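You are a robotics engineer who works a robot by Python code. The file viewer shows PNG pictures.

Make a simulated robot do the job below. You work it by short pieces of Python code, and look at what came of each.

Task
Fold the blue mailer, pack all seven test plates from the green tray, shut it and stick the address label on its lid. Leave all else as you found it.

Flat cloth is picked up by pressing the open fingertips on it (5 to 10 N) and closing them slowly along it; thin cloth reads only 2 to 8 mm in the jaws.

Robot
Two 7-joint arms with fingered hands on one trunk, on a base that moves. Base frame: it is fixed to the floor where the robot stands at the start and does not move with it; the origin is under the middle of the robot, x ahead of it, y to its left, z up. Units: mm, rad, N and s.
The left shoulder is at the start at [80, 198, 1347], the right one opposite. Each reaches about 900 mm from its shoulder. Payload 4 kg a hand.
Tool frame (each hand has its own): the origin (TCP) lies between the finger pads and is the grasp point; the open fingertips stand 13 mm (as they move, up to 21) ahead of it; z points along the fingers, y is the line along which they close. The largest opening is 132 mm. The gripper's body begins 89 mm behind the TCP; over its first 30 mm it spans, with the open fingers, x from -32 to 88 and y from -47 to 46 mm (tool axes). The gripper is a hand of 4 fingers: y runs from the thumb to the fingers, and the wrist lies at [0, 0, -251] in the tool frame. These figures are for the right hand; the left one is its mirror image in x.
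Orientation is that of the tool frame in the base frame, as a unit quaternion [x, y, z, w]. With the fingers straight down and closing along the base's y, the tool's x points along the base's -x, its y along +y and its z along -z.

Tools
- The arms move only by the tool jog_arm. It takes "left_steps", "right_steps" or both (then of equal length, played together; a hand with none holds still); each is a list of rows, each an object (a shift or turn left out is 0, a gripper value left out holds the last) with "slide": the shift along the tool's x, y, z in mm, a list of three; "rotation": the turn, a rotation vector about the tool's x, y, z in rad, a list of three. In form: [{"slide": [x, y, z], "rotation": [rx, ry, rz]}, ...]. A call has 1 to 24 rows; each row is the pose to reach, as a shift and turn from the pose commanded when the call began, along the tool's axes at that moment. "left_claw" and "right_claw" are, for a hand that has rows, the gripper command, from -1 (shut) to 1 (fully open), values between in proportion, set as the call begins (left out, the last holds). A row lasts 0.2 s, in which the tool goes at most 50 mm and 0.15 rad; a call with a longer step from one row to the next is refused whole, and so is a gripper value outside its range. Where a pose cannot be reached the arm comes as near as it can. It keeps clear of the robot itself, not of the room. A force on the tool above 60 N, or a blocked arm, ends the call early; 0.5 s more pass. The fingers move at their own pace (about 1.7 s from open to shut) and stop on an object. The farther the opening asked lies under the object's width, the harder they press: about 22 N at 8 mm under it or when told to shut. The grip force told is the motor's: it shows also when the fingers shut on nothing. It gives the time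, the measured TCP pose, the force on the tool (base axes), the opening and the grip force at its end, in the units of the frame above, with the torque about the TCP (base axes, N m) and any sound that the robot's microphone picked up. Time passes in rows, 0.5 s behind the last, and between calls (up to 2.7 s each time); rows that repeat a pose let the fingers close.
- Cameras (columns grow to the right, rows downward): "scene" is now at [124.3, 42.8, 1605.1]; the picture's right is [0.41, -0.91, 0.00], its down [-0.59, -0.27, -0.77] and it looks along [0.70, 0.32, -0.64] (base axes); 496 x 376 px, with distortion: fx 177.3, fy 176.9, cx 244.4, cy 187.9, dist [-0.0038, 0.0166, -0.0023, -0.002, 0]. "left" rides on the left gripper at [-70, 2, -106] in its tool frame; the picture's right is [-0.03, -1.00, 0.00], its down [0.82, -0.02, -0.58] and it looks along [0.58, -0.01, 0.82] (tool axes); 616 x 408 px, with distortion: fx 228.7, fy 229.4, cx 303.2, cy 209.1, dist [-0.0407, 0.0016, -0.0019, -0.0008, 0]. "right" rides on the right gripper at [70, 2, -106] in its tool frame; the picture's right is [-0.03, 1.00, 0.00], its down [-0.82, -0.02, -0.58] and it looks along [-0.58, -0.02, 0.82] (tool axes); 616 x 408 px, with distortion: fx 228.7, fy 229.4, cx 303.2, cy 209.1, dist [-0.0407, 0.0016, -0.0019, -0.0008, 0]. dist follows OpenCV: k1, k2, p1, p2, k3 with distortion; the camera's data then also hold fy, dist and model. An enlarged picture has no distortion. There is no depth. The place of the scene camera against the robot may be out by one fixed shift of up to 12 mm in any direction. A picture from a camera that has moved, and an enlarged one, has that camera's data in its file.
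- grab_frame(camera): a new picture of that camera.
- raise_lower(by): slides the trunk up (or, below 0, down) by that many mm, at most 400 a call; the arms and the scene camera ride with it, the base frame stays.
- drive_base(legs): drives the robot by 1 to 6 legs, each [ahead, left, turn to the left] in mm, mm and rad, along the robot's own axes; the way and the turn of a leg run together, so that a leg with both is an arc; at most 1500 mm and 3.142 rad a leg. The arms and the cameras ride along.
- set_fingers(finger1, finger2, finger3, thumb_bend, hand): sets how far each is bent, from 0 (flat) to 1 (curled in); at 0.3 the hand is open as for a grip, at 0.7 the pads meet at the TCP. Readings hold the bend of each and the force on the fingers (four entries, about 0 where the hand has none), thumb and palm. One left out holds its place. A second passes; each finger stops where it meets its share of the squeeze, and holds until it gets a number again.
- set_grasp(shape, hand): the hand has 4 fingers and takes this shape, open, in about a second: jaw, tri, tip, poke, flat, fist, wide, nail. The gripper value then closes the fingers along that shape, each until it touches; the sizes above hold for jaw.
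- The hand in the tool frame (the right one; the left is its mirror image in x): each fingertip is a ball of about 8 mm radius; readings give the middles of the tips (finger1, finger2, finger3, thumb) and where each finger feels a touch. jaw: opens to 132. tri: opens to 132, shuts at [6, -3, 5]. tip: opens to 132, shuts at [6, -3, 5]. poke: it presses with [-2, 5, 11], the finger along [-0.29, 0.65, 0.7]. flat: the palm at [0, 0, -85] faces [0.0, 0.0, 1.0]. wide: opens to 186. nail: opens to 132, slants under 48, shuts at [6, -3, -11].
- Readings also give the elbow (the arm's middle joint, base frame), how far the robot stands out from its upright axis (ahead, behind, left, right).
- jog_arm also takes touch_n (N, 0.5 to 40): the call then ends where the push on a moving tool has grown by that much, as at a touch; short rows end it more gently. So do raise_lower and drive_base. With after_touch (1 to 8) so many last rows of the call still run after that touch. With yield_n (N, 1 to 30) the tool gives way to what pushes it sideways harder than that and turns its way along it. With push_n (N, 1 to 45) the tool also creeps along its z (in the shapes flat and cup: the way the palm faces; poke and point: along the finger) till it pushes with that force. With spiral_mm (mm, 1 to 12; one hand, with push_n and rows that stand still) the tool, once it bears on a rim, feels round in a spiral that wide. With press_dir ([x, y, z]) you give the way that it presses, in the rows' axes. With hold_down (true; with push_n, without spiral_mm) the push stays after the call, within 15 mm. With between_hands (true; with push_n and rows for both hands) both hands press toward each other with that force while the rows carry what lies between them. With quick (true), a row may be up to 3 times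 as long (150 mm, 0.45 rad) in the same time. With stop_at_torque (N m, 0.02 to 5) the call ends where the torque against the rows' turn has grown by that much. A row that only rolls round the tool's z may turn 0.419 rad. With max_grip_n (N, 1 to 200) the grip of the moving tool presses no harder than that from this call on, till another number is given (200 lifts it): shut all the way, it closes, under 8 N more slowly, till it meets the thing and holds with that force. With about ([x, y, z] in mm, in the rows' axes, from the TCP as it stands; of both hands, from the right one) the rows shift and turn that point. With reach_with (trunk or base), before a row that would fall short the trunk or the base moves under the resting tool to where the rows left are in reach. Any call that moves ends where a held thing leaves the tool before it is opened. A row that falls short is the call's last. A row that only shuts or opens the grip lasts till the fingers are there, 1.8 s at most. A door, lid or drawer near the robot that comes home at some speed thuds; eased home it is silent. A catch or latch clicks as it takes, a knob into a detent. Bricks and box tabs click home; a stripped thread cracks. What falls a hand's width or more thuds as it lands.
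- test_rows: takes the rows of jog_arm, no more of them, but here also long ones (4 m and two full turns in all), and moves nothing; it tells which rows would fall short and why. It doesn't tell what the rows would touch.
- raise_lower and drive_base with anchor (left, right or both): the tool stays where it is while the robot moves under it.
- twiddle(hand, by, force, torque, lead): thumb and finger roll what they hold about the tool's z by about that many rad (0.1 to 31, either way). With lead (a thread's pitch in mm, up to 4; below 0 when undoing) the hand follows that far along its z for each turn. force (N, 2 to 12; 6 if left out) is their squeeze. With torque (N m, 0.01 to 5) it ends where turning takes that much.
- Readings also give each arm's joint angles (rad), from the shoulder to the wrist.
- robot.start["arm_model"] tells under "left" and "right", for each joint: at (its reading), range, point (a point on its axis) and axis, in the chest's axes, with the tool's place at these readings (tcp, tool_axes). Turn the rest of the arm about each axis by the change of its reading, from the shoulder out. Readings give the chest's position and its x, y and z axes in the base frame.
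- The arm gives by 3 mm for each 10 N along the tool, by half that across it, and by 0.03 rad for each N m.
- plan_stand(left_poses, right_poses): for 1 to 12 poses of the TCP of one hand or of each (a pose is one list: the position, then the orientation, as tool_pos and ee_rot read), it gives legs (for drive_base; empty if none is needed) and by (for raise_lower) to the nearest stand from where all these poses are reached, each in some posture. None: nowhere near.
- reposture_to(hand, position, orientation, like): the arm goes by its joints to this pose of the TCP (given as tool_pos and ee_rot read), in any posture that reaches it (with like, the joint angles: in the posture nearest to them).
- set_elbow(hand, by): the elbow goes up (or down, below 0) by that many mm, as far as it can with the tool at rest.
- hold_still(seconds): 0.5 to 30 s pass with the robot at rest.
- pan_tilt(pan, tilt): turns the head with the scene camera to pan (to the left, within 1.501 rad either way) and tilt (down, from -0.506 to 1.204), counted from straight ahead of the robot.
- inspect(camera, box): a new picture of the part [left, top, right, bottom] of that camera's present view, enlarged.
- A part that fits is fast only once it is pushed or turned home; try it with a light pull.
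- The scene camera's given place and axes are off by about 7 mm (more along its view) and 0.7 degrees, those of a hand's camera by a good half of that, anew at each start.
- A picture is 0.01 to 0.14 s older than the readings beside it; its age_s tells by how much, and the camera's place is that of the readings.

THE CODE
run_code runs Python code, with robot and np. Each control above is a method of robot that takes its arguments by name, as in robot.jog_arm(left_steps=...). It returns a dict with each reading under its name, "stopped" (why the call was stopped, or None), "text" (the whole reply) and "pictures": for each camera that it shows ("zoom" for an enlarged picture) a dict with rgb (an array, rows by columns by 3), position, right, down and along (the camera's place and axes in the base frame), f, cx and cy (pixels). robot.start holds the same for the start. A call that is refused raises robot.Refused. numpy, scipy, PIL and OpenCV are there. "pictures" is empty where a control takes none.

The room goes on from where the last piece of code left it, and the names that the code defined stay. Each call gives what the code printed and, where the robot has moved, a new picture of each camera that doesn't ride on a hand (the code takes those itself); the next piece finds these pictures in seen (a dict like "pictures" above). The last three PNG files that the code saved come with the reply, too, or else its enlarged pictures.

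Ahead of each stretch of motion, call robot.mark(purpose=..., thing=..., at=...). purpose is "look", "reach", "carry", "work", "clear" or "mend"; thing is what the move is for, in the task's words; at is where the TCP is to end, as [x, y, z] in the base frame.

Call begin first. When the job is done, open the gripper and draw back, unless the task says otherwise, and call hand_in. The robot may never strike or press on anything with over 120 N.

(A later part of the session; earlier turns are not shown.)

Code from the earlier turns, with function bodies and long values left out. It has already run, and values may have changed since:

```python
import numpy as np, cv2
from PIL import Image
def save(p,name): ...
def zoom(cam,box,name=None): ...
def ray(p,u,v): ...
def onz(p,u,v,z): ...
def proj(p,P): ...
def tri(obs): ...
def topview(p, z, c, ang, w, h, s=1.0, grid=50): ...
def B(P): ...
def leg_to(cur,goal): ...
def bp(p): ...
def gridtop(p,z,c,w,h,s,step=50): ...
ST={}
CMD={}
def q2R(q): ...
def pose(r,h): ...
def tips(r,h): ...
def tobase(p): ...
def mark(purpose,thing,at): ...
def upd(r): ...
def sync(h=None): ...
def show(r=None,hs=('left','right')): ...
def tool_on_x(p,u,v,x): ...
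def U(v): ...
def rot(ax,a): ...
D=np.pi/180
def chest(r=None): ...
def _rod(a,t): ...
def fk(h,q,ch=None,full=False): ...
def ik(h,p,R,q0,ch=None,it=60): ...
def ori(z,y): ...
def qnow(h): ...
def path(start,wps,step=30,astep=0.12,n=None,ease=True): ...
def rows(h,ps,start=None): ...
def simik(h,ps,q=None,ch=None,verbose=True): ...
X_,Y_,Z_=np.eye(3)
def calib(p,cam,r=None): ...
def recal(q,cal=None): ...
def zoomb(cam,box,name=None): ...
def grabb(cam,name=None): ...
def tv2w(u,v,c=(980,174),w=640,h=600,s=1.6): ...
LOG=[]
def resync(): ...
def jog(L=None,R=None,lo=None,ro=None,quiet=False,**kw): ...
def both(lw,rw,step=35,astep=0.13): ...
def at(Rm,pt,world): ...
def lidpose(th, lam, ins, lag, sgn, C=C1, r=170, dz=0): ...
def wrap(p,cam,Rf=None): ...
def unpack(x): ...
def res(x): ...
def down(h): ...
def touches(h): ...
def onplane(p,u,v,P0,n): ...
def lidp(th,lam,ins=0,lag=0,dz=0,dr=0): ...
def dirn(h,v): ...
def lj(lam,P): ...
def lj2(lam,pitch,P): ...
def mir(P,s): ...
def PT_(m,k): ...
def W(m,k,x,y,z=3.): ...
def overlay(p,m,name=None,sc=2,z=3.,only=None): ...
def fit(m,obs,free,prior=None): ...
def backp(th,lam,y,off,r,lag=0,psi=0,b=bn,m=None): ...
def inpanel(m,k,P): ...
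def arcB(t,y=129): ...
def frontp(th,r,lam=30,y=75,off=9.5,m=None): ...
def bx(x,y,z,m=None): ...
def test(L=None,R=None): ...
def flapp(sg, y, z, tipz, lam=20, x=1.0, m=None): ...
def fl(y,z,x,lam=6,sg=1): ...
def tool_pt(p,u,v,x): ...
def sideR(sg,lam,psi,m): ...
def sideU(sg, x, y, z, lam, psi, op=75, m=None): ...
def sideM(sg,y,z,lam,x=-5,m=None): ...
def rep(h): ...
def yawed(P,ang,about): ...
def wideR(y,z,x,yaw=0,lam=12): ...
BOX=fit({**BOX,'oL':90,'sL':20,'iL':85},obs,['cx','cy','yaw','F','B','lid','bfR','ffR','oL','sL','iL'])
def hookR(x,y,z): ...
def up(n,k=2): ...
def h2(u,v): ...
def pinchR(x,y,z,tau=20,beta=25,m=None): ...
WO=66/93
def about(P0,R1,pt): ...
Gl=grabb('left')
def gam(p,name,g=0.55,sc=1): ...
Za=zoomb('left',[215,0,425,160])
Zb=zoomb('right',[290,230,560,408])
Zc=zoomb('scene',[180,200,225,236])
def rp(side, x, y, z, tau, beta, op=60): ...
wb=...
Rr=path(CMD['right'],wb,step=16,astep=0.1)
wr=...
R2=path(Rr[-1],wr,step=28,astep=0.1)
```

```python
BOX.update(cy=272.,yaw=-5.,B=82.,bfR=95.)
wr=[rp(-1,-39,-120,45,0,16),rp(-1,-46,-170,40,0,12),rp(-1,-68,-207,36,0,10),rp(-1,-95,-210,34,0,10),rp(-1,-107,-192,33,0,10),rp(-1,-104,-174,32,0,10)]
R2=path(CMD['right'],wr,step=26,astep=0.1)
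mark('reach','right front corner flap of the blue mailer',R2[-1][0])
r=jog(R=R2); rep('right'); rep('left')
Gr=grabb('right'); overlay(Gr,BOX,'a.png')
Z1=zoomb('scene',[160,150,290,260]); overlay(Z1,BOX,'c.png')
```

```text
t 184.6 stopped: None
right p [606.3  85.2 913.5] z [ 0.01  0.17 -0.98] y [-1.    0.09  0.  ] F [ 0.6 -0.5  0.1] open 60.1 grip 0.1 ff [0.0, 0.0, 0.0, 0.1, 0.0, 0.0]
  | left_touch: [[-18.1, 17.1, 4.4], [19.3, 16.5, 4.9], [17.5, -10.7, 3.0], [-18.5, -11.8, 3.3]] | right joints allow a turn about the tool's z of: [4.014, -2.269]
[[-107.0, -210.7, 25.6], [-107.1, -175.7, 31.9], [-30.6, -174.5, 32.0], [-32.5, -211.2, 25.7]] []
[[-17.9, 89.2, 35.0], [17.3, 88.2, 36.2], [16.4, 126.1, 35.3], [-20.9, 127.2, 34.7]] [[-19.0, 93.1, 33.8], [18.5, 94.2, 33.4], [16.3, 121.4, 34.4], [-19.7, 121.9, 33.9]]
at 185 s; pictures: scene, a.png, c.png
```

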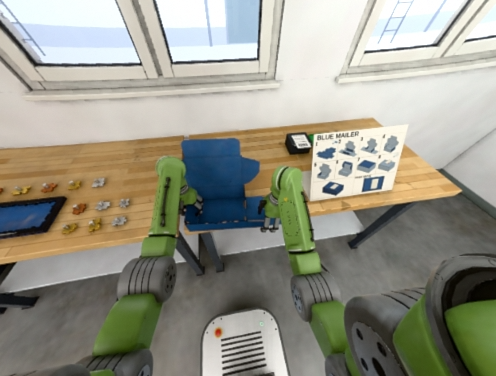

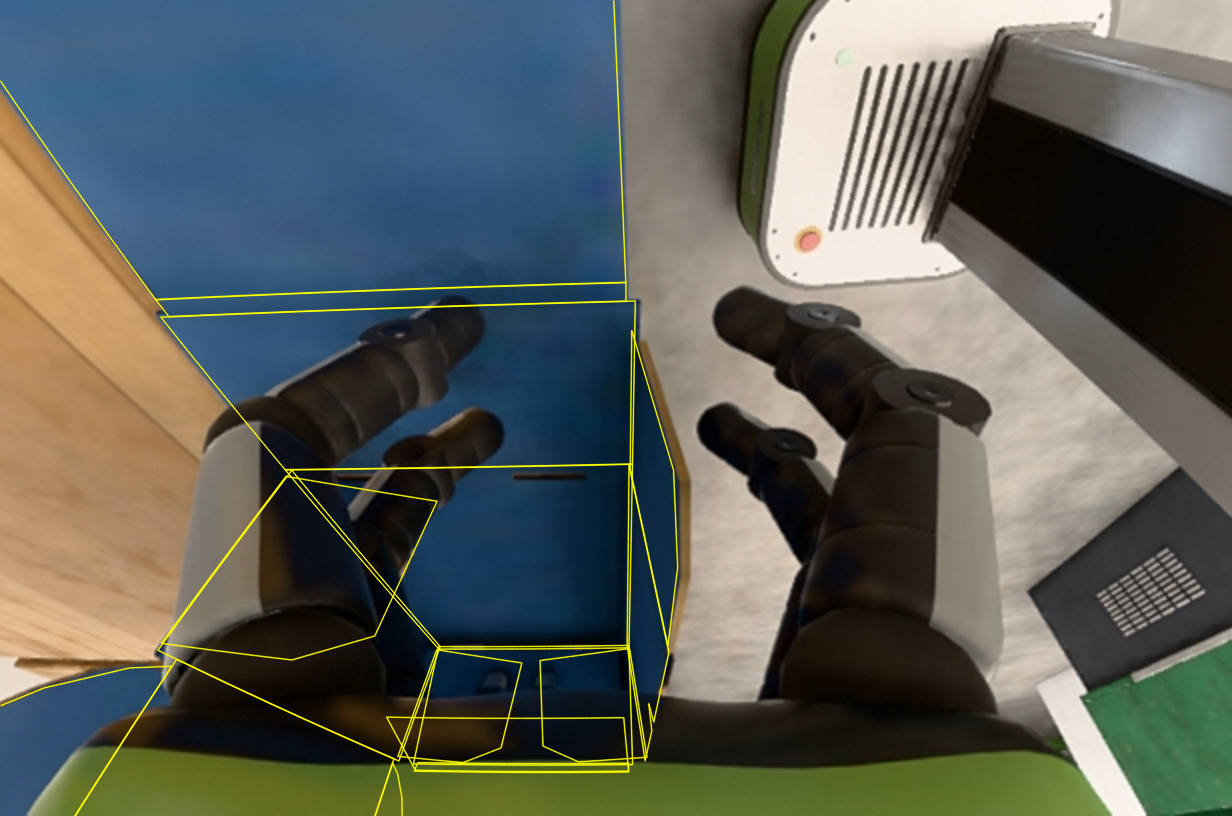

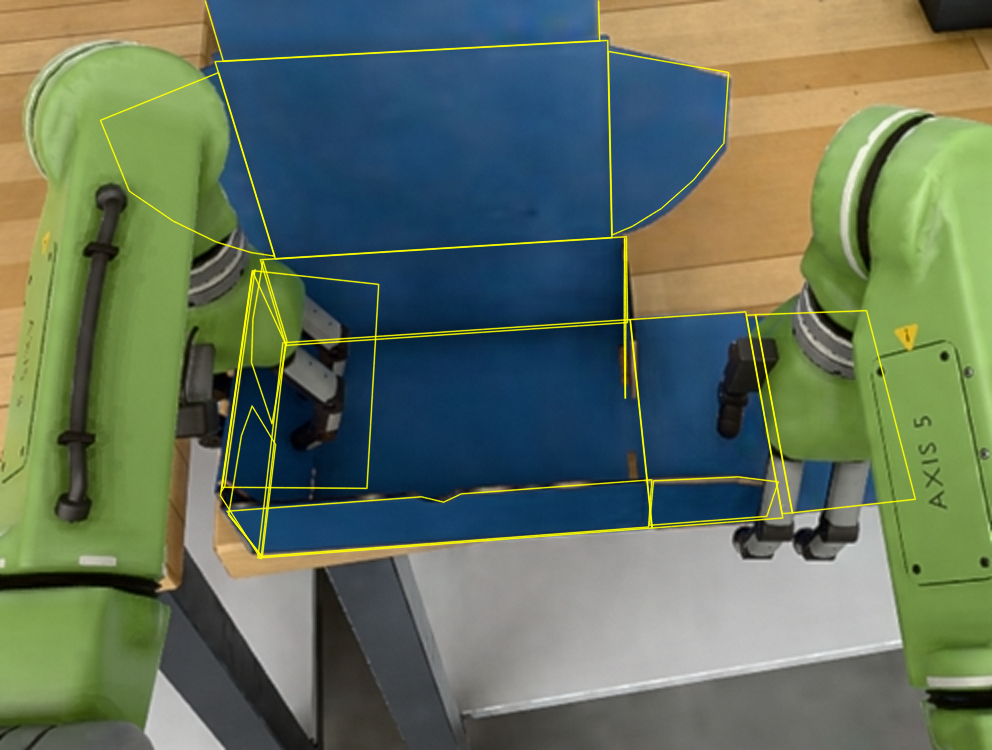

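```python
wf=[rp(-1,-78,-170,32,0,10),rp(-1,-58,-162,34,0,10),rp(-1,-43,-148,36,0,12),rp(-1,-37,-128,40,0,14),rp(-1,-36,-108,43,0,18),rp(-1,-37,-87,45,0,20)]
R3=path(CMD['right'],wf,step=17,astep=0.1)
def vR(x,y,z,turn=90,beta=0):
    Rb,_=PT_(BOX,'base'); R=Rb@rot(X_,beta*D)@rot(Z_,-turn*D)@ori(-Z_,-X_)
    return at(R,[0,0,5],bx(x,y,z))
wu=[vR(0,-138,52,0,14),vR(-2,-150,88,10,8),vR(-4,-140,108,45,2),vR(-2,-119,104,90,0)]
R4=path(R3[-1],wu,step=28,astep=0.145)
print(len(R3),len(R4))
if test(R=R3+R4+[vR(0,-117,18)]):
    mark('work','right front corner flap of the blue mailer (fold in)',R3[-1][0])
    r=jog(R=R3); rep('right')
    Z0=zoomb('scene',[160,150,290,260]); overlay(Z0,{**BOX,'bfR':135,'ffR':135},'b.png')
    if not r['stopped'] and np.linalg.norm(ST['right_force'])<8:
        mark('reach','both right corner flaps of the blue mailer',vR(0,-117,32)[0])
        r=jog(R=R4); rep('right')
        BOX.update(ffR=93.,bfR=93.)
        Gr=grabb('right'); overlay(Gr,BOX,'a.png')
        Z1=zoomb('scene',[160,150,290,260]); overlay(Z1,BOX,'c.png')
```

```text
9 14
every row is in reach
t 186.8 stopped: None
right p [684.2 166.2 922.9] z [ 0.03  0.34 -0.94] y [-1.    0.09  0.  ] F [-0.5 -3.2  0.7] open 59.3 grip 0.1 ff [0.0, 1.6, 2.0, 0.0, 0.0, 0.1]
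  | left_touch: [[-17.5, 16.9, 5.7], [18.6, 17.4, 4.8], [17.7, -11.3, 1.6], [-18.4, -10.5, 3.7]] | right_touch: [-, [-24.1, 55.8, -10.1], [-23.3, -56.4, -9.3], -] | right joints allow a turn about the tool's z of: [3.84, -2.443]
[[-36.4, -121.6, 32.2], [-34.8, -87.5, 44.6], [37.7, -87.2, 44.4], [38.1, -122.1, 32.2]] [None, [-54.8, -86.9, 60.8], [57.4, -87.3, 59.7], None]
t 190.0 stopped: None
right p [682.4 152.5 989.6] z [ 0. -0. -1.] y [ 0.09  1.   -0.  ] F [-0.3 -0.3  0.5] open 59.9 grip 0.0 ff [0.1, 0.1, 0.0, 0.1, 0.1, 0.0]
  | left_touch: [[-17.5, 16.0, 4.6], [19.2, 17.4, 5.7], [17.9, -9.3, 1.8], [-17.8, -11.5, 1.9]] | right joints allow a turn about the tool's z of: [2.269, -4.014]
[[-17.7, -82.5, 104.7], [19.1, -82.1, 104.7], [17.9, -157.8, 104.9], [-18.3, -157.0, 105.1]] []
at 190 s; pictures: scene, b.png, a.png, c.png
```

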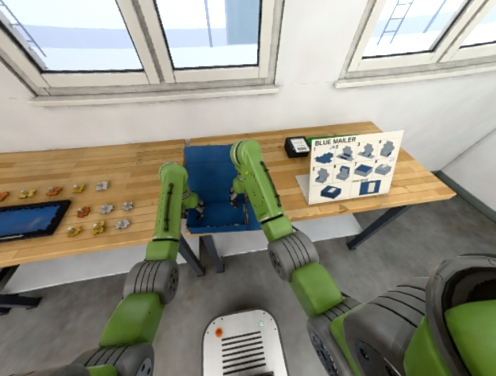

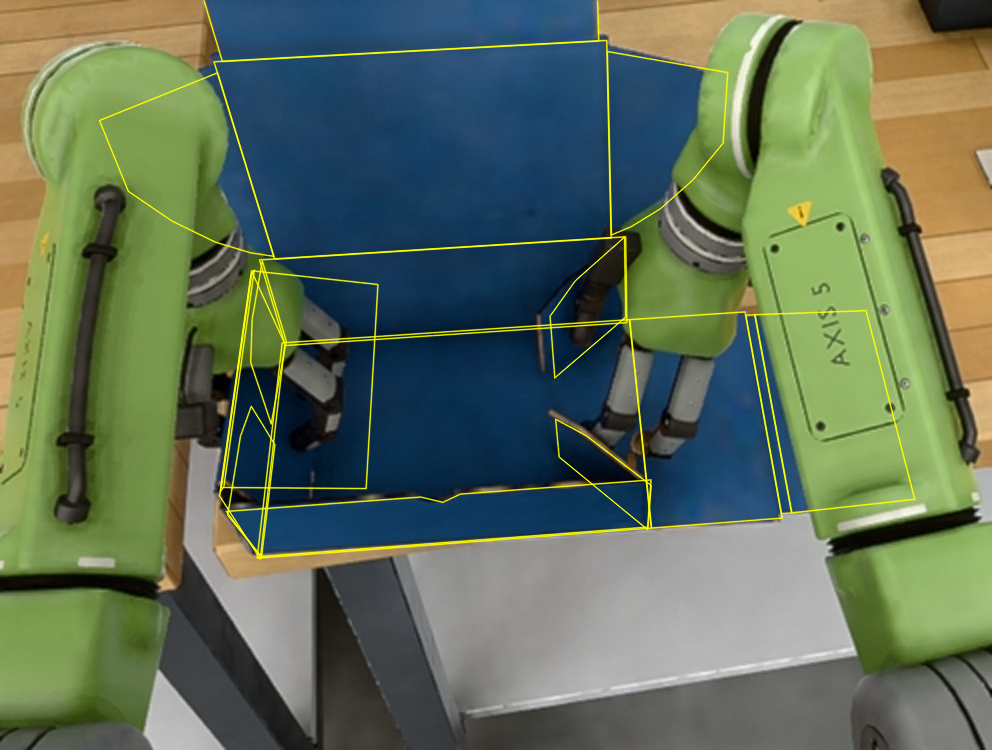

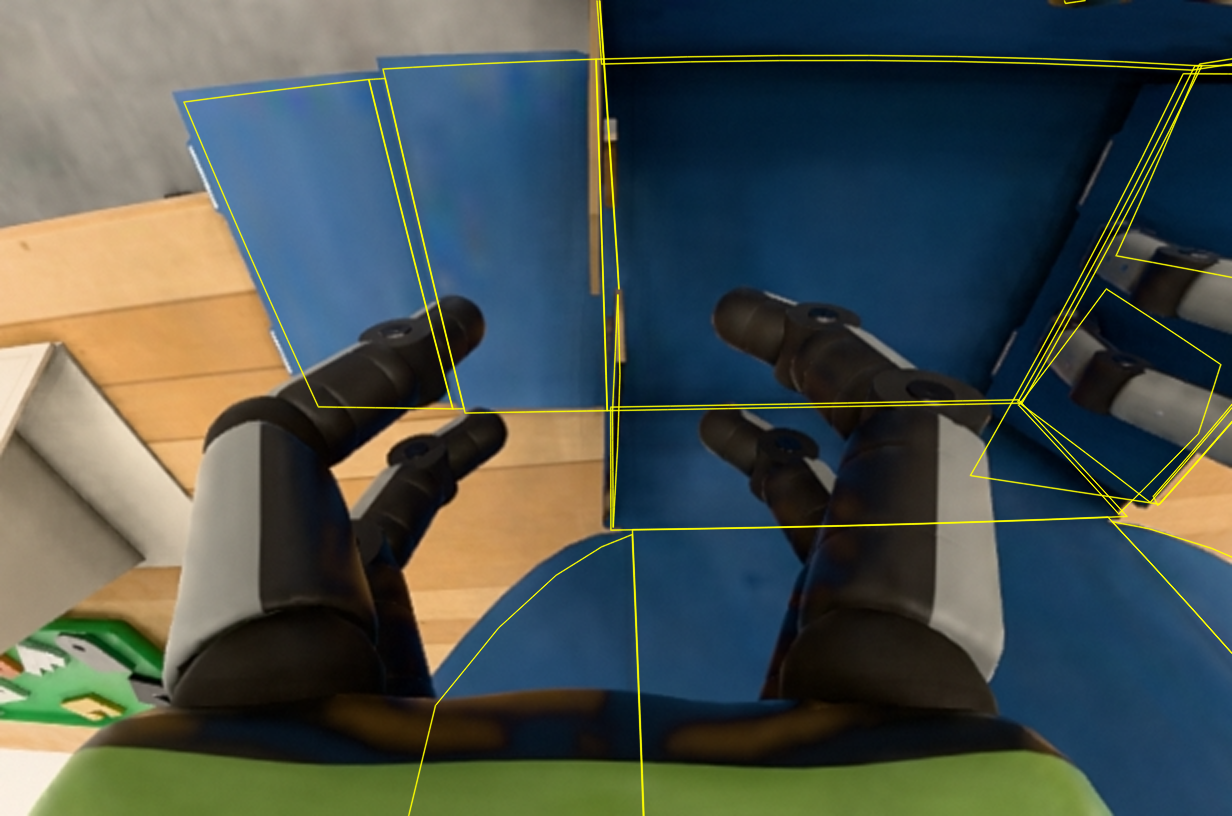

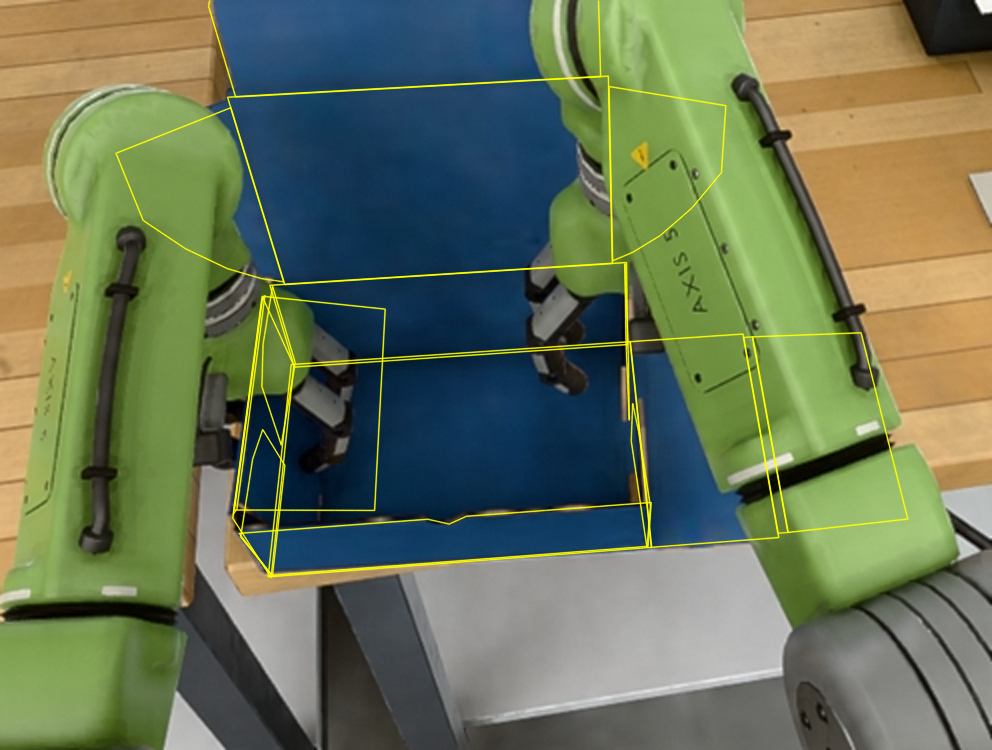

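```python
T0=zoomb('right',[0,290,110,375],'a.png'); up('a.png')
Pd=vR(0,-118,32)
Rr=path(CMD['right'],[Pd],step=24)
r=jog(R=Rr,ro=26*WO,touch_n=None) if False else jog(R=Rr,ro=28*WO)
rep('right')
if not r['stopped'] and np.linalg.norm(ST['right_force'])<4:
    r=jog(R=[Pd]*5,ro=0,max_grip_n=200); rep('right')
Gr=grabb('right'); overlay(Gr,BOX,'b.png')
```

```text
t 191.4 stopped: None
right p [682.  155.6 915.2] z [-0. -0. -1.] y [ 0.09  1.   -0.  ] F [ 0.4 -0.2 -0.3] open 26.3 grip 0.0 ff [0.0, 0.1, 0.1, 0.1, 0.0, 0.0]
  | left_touch: [[-17.8, 15.7, 5.4], [19.0, 17.5, 5.2], [18.4, -10.9, 1.9], [-18.5, -11.1, 2.4]] | right joints allow a turn about the tool's z of: [2.269, -4.189]
[[-18.1, -95.7, 30.7], [17.3, -96.2, 30.2], [17.4, -137.6, 30.8], [-18.7, -137.1, 29.8]] []
t 193.7 stopped: None
right p [681.9 155.5 914.9] z [-0. -0. -1.] y [ 0.09  1.   -0.  ] F [-0.1  0.5 -0.8] open 0.2 grip 22.2 ff [20.4, 19.5, 19.7, 0.1, 20.6, 0.0]
  | left_mean force: [-0.8, 1.06, 5.62] | left_touch: [[-18.2, 16.0, 5.2], [18.4, 16.9, 5.1], [17.6, -11.1, 2.2], [-18.6, -10.5, 1.7]] | right_mean force: [0.05, -0.15, 0.02] | right_touch: [[18.1, 1.2, 4.8], [-18.0, 2.2, 4.8], [-19.5, -0.7, 4.3], [18.5, -2.2, 4.9]] | right joints allow a turn about the tool's z of: [2.269, -4.189]
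[[-18.6, -110.9, 30.6], [17.5, -109.9, 30.4], [17.8, -121.4, 29.9], [-18.3, -124.0, 31.9]] [[-18.5, -115.8, 30.3], [17.7, -114.8, 30.3], [19.1, -117.7, 30.8], [-18.9, -119.2, 30.2]]
at 194 s; pictures: scene, a.png, b.png
```

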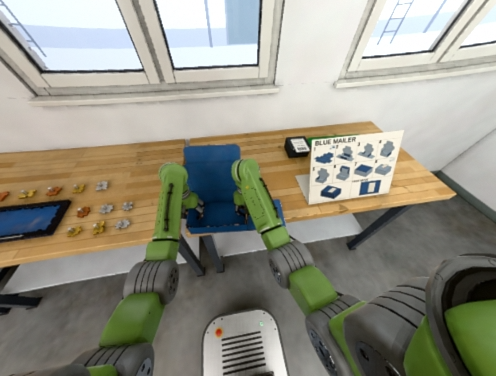

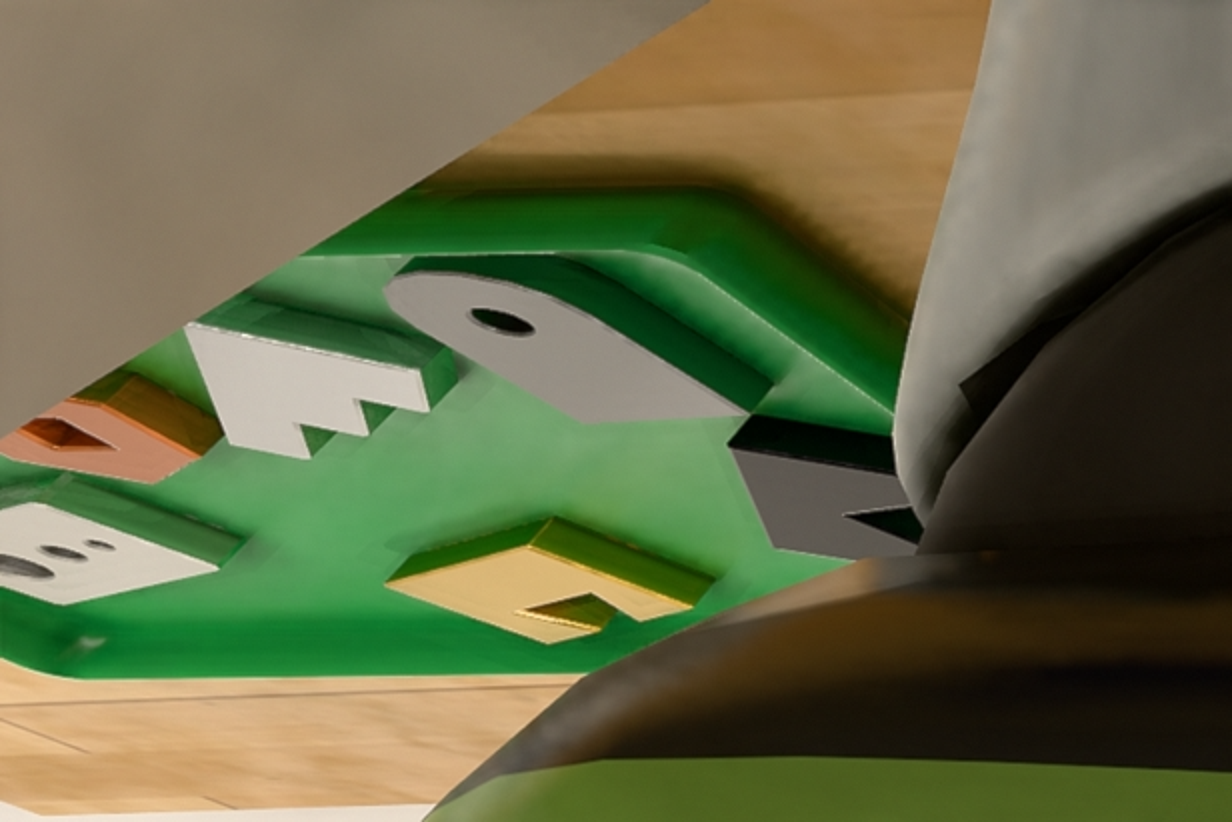

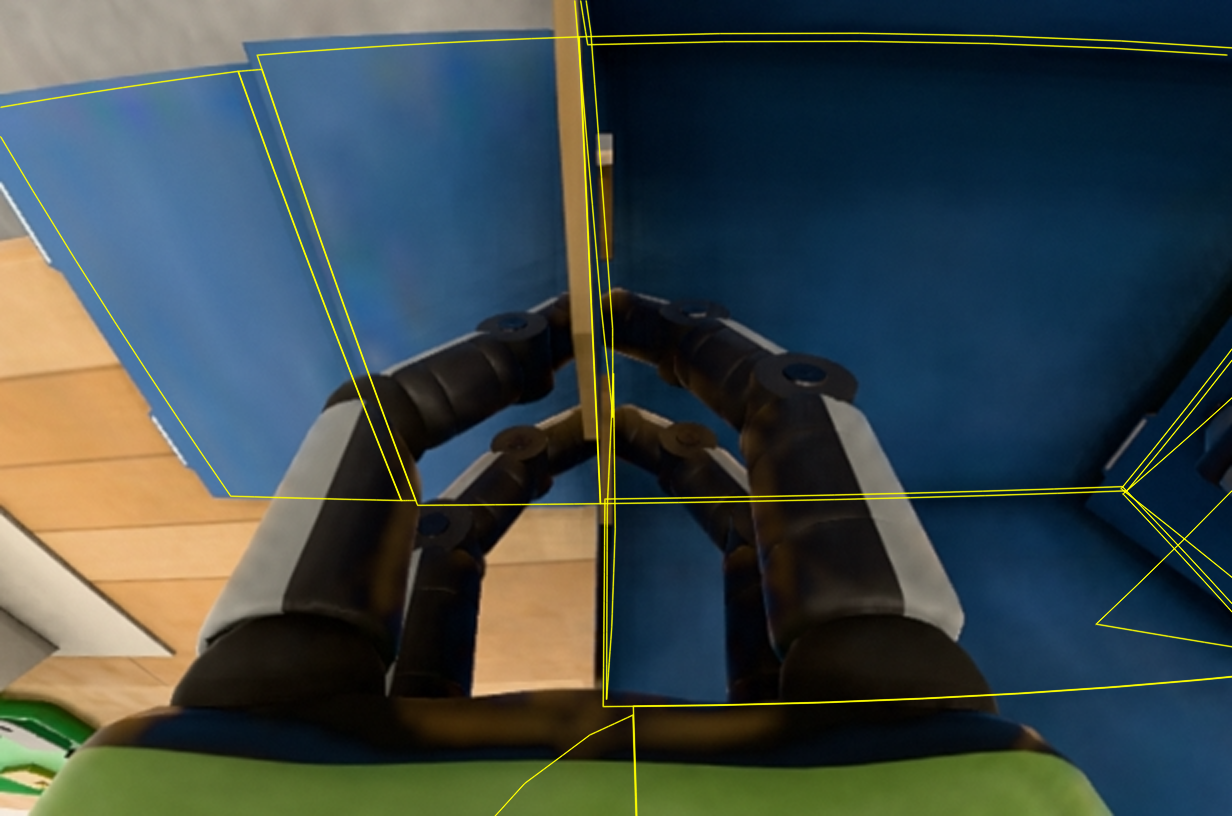

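```python
sync('right')
Lp=sideM(1,103,35,4,x=-1)
Pd2=(CMD['right'][0]-np.array([0,0,12.5]),CMD['right'][1])
Ll=path(CMD['left'],[Lp],n=3)+[Lp]*4
Rr=[CMD['right']]*3+path(CMD['right'],[Pd2],n=3,ease=False)+[Pd2]
mark('work','front and back walls of the blue mailer (hold upright by the flaps)',Pd2[0])
r=jog(L=Ll,R=Rr,lo=40*WO); rep('right'); rep('left')
Gr=grabb('right'); overlay(Gr,{**BOX,'B':90,'F':90},'a.png',only=['base','B','F']); Gl=grabb('left'); overlay(Gl,{**BOX,'B':90,'F':90},'b.png',only=['base','B','F'])
Z1=zoomb('scene',[160,170,290,270]); overlay(Z1,{**BOX,'B':90,'F':90},'c.png',only=['base','B','F'])
```

```text
t 196.3 stopped: None
left p [700.7 375.1 920.8] z [-0.01 -0.07 -1.  ] y [-0.09 -0.99  0.07] F [-0.4  1.1  0.5] open 37.8 grip 0.1 ff [0.7, 0.4, 1.8, 0.1, 1.5, 0.0]
right p [683.8 157.9 909.7] z [ 0.01  0.   -1.  ] y [0.09 1.   0.  ] F [-1.4  1.4 11.8] open 0.2 grip 22.4 ff [22.4, 22.5, 23.6, 0.1, 23.0, 0.1]
  | left_touch: [[-17.9, 18.5, 6.0], [18.2, 18.9, 6.4], [17.9, -13.3, 3.5], [-19.0, -13.9, 3.0]] | right_touch: [[17.6, 1.3, 5.2], [-18.0, 3.1, 3.8], [-18.9, -1.0, 3.8], [18.4, -2.5, 3.9]] | left joints allow a turn about the tool's z of: [2.618, -3.84] | right joints allow a turn about the tool's z of: [2.094, -4.189]
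[[-16.8, -108.3, 25.3], [19.1, -106.9, 25.5], [19.2, -119.2, 27.1], [-15.7, -120.2, 25.8]] [[-16.3, -113.1, 24.6], [19.4, -111.3, 26.2], [20.3, -115.5, 26.2], [-17.1, -116.9, 25.9]]
[[-18.4, 77.6, 39.3], [17.1, 77.2, 38.6], [16.3, 124.0, 36.3], [-19.7, 122.2, 37.0]] [[-18.7, 84.6, 36.2], [17.4, 84.1, 35.9], [17.1, 116.4, 36.6], [-19.8, 117.1, 37.1]]
at 196 s; pictures: scene, a.png, b.png, c.png
```

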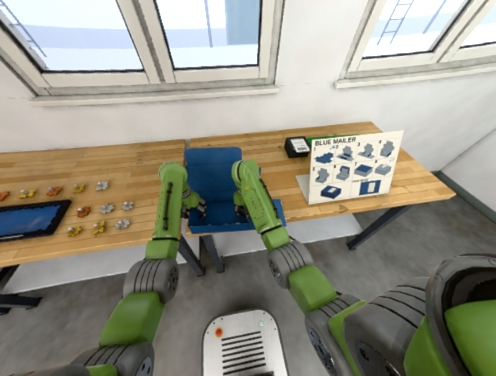

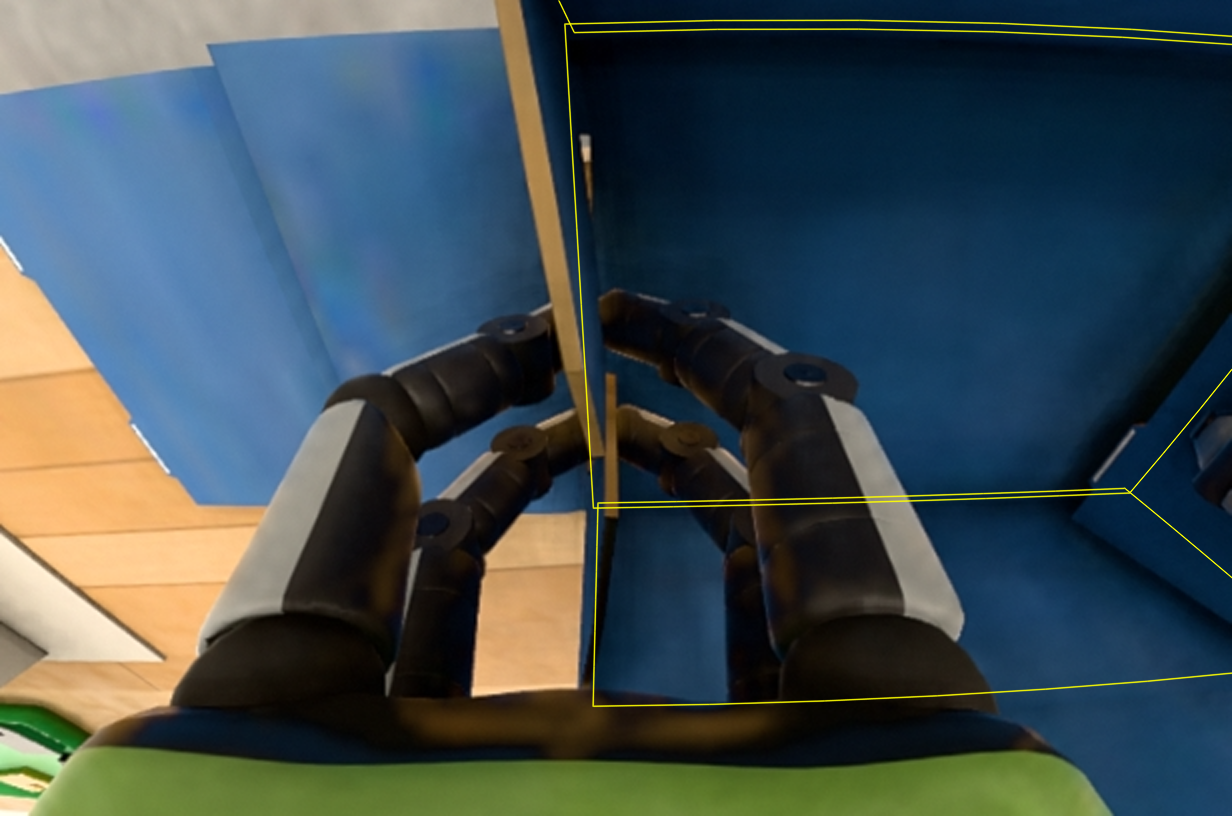

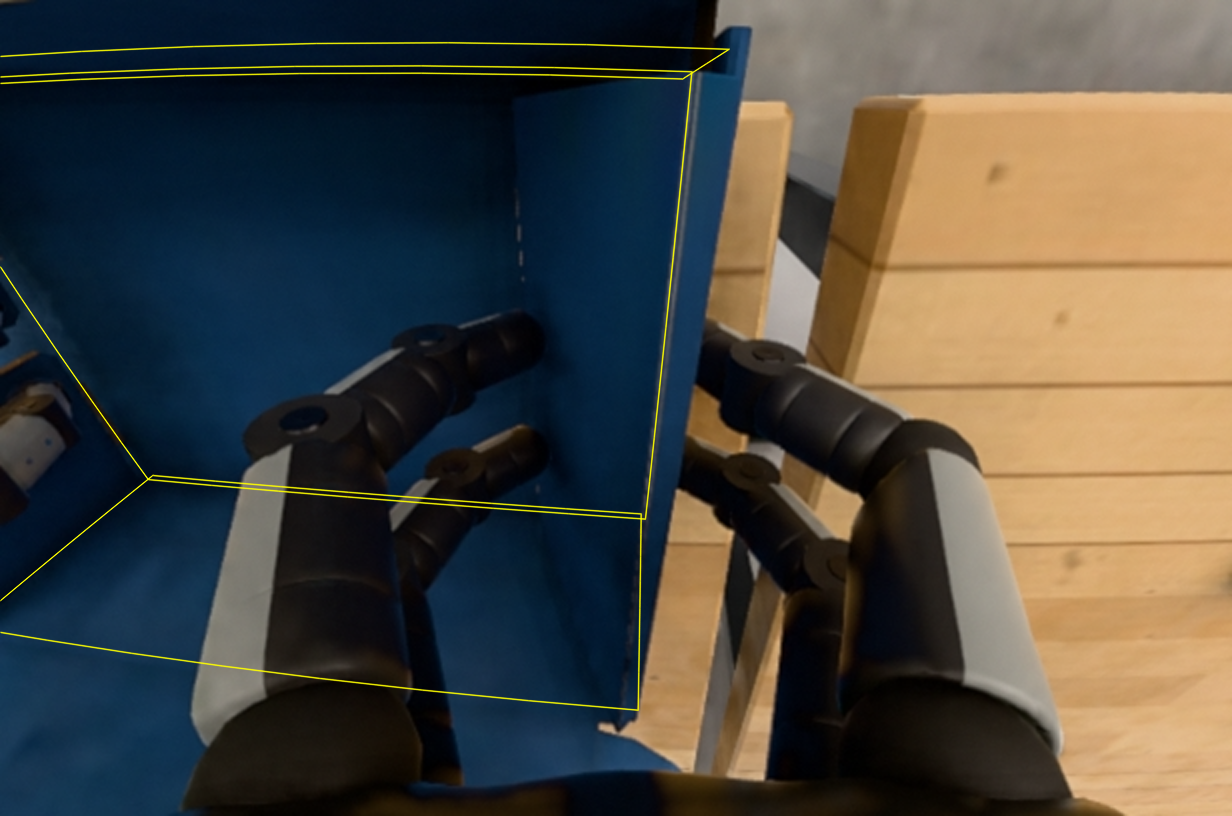

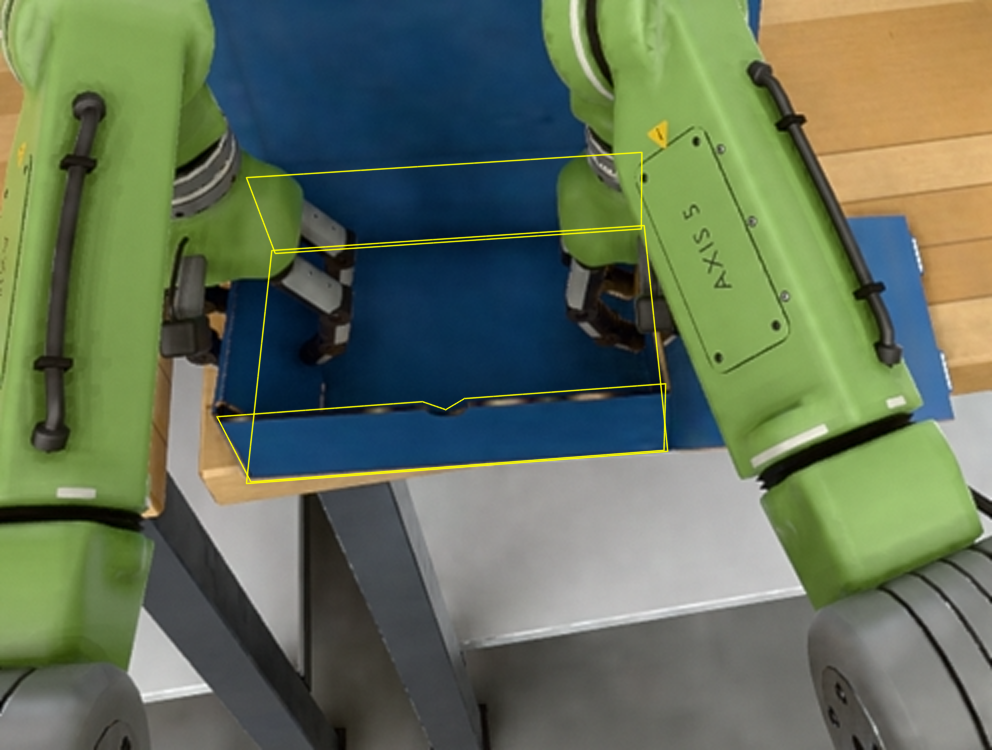

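```python
BOX['cy']=268.
Pd3=(CMD['right'][0]-np.array([0,0,4.]),CMD['right'][1])
Lp=sideM(1,116.0,29,1,x=0)
Ll=[CMD['left']]+path(CMD['left'],[Lp],n=3,ease=False)+[Lp]*4
mark('work','left inner wall of the blue mailer (press tabs home)',Lp[0])
r=jog(L=Ll,R=[Pd3],lo=0); rep('right'); rep('left')
Gr=grabb('right'); overlay(Gr,{**BOX,'B':90,'F':90},'a.png',only=['base','B','F']); Gl=grabb('left'); overlay(Gl,{**BOX,'B':90,'F':90},'b.png',only=['base','B','F'])
Zc=zoomb('scene',[180,200,240,246]); gam(Zc,'c.png',sc=2)
```

```text
t 198.1 stopped: None
left p [703.3 380.3 917.4] z [-0.   -0.02 -1.  ] y [-0.09 -1.    0.02] F [-2.8 -6.3  4.4] open 19.6 grip 22.4 ff [14.9, 16.0, 13.1, 0.1, 10.8, 0.0]
right p [684.7 158.3 906.8] z [ 0.01  0.   -1.  ] y [0.09 1.   0.  ] F [-0.4  3.3 13.5] open 0.2 grip 22.1 ff [22.7, 23.4, 25.0, 0.0, 23.3, 0.1]
  | left_mean force: [-0.64, -7.2, 4.24] | left_touch: [[-18.0, 6.3, 0.9], [19.7, 6.5, 1.0], [17.6, -2.8, 0.7], [-19.0, -2.9, 0.5]] | right_mean force: [-0.08, 3.47, 12.99] | right_touch: [[18.6, 0.6, 5.1], [-17.1, 3.0, 4.3], [-19.8, -0.8, 4.1], [18.0, -2.6, 4.4]] | left joints allow a turn about the tool's z of: [2.443, -3.84] | right joints allow a turn about the tool's z of: [2.094, -4.189]
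[[-16.4, -103.9, 22.4], [19.5, -102.5, 22.7], [19.7, -114.8, 24.2], [-15.2, -115.8, 22.8]] [[-16.8, -109.4, 21.7], [18.9, -107.0, 22.9], [21.7, -110.8, 23.1], [-16.2, -112.5, 22.4]]
[[-17.1, 101.8, 36.7], [18.5, 101.1, 37.2], [19.2, 120.7, 36.9], [-17.7, 121.4, 35.6]] [[-17.0, 106.4, 36.8], [20.7, 106.3, 36.8], [18.6, 115.6, 36.9], [-18.0, 115.7, 37.0]]
at 198 s; pictures: scene, a.png, b.png, c.png
```

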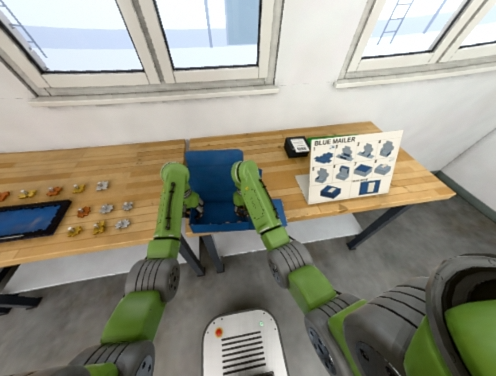

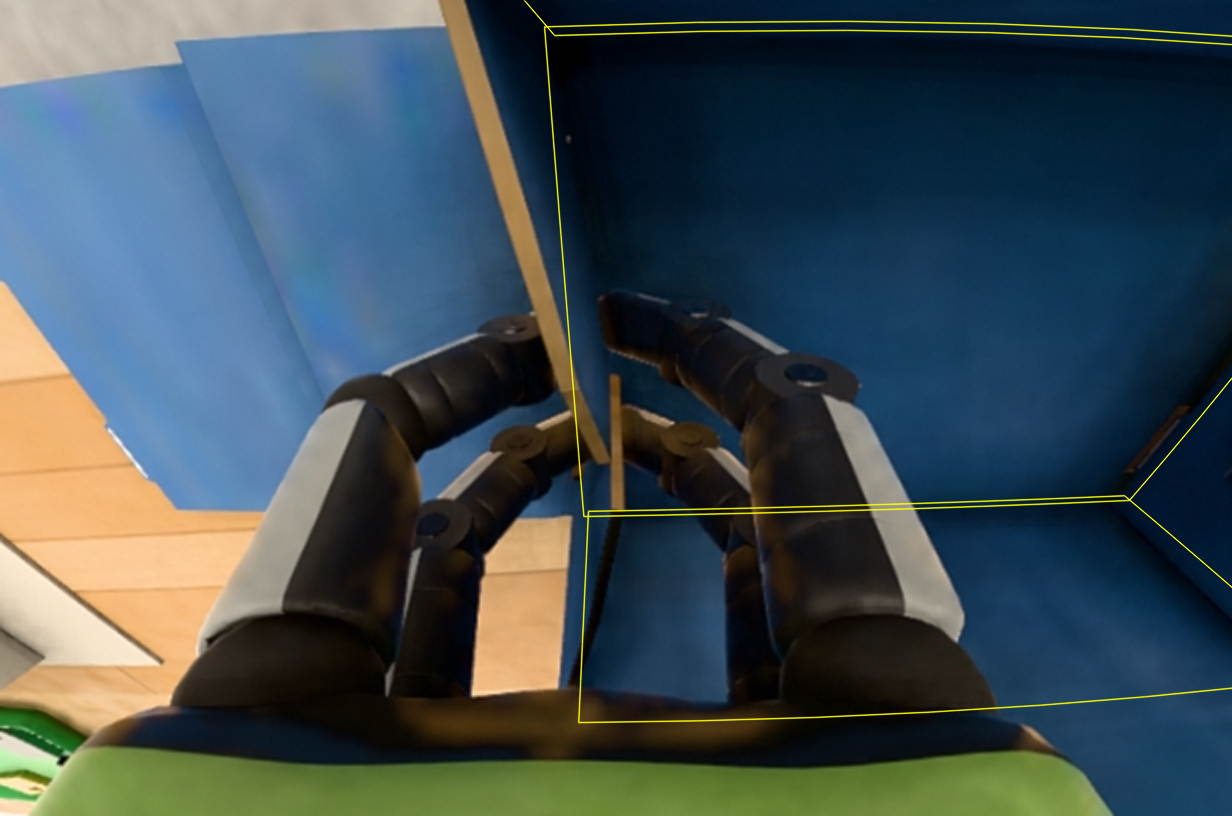

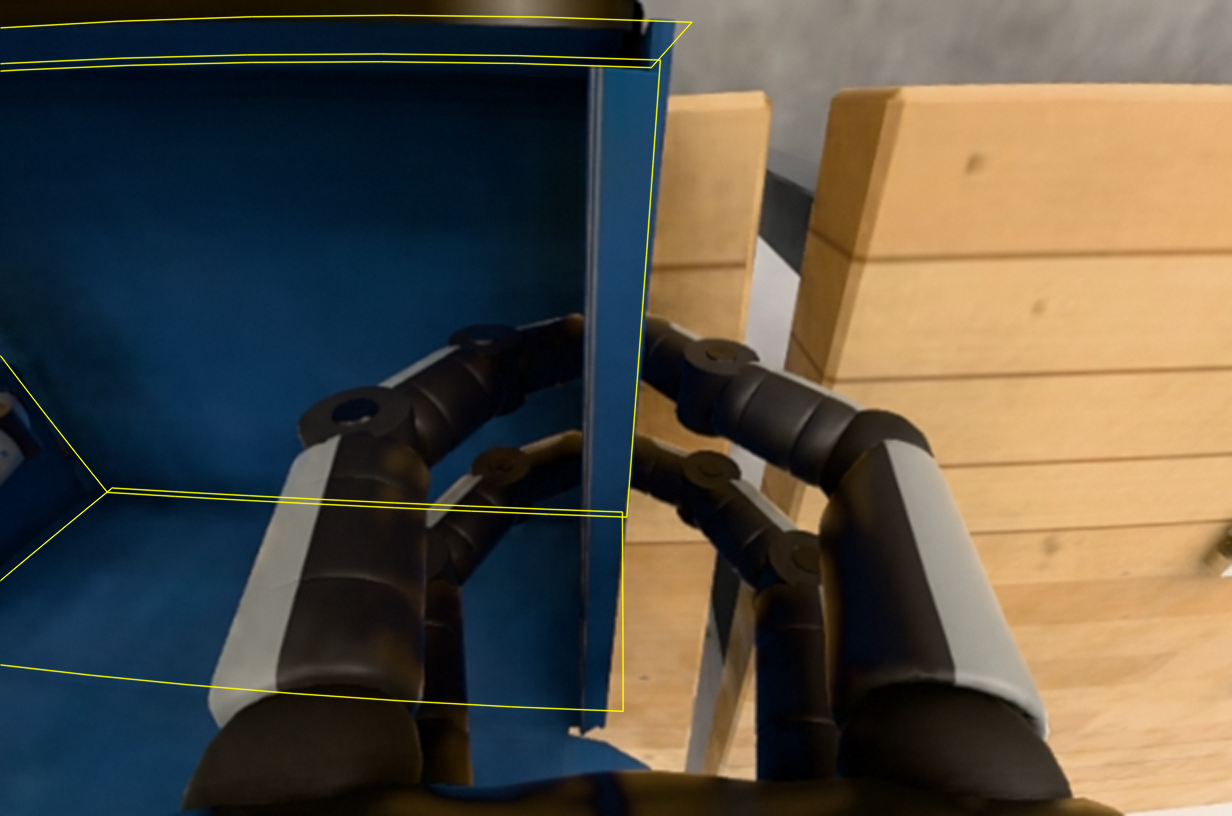

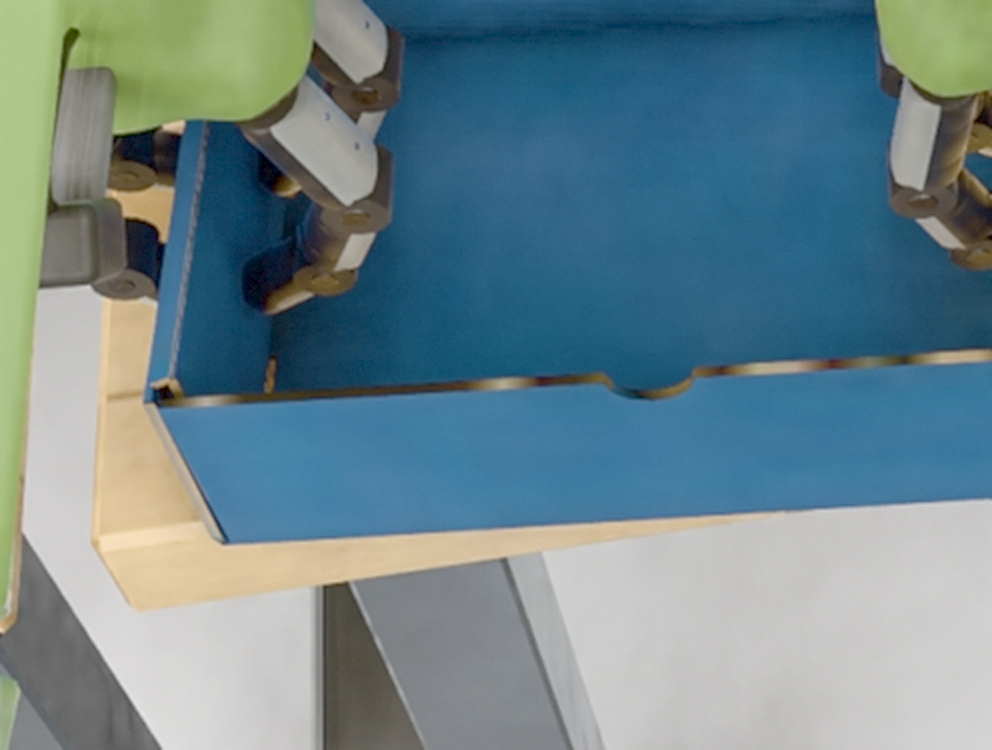

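```python
print(LOG[-1]['text'])
Za=zoomb('right',[500,150,616,290]); gam(Za,'a.png',0.4,sc=2)
Zb=zoomb('scene',[186,212,206,236]); gam(Zb,'b.png',0.5,sc=2)
```

```text
time: 198.1
left_tool_pos: [479.5, 639.8, 917.4]
left_ee_rot: [0.985, 0.172, 0.003, 0.012]
left_force: [0.1, -6.9, 4.4]
left_mean force: [-0.64, -7.2, 4.24]
left_moment: [-0.07, -0.05, 0.0]
left_opening: 19.6
left_gripper_force: 22.4
left_shape: wide
left_bend: [0.7, 0.7, 0.71, 0.66]
left_finger forces: [14.9, 16.0, 13.1, 0.1, 10.8, 0.0]
left_fingertips: [[-18.1, 10.9, 1.1], [17.5, 11.7, 0.7], [18.2, -7.9, 0.5], [-18.7, -8.7, 1.8]]
left_touch: [[-18.0, 6.3, 0.9], [19.7, 6.5, 1.0], [17.6, -2.8, 0.7], [-19.0, -2.9, 0.5]]
left_joint angles: [-0.112, 0.099, 0.866, 0.89, 0.899, -2.351, -0.648]
left_elbow: [185.0, 557.0, 1116.7]
right_tool_pos: [555.5, 430.4, 906.8]
right_ee_rot: [-0.171, 0.985, 0.002, 0.004]
right_force: [-1.7, 2.8, 13.5]
right_mean force: [-0.08, 3.47, 12.99]
right_moment: [-0.02, -0.01, -0.06]
right_opening: 0.2
right_gripper_force: 22.1
right_shape: wide
right_bend: [0.71, 0.71, 0.71, 0.7]
right_finger forces: [22.7, 23.4, 25.0, 0.0, 23.3, 0.1]
right_fingertips: [[18.2, 6.1, 4.5], [-17.7, 7.5, 4.5], [-17.9, -4.8, 2.9], [17.0, -5.8, 4.0]]
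right_touch: [[18.6, 0.6, 5.1], [-17.1, 3.0, 4.3], [-19.8, -0.8, 4.1], [18.0, -2.6, 4.4]]
right_joint angles: [-0.239, 0.093, 0.798, 0.972, 2.265, 2.351, 1.005]
right_elbow: [313.9, 243.7, 1107.5]
left joints allow a turn about the tool's z of: [2.443, -3.84]
right joints allow a turn about the tool's z of: [2.094, -4.189]
trunk travel left (down, up): [-760.0, 80.0]
robot x, y, heading: [28.3, 289.0, 0.412]
stands out: [616.0, 275.0, 275.0, 280.0]
chest position: [27.1, 288.5, 1350.9]
chest axes: [[0.9146, 0.4044, -0.0004], [-0.4044, 0.9146, 0.0004], [0.0005, -0.0002, 1.0]]
head pan, tilt: [-0.15, 0.899]
at 198 s; pictures: a.png, b.png
```

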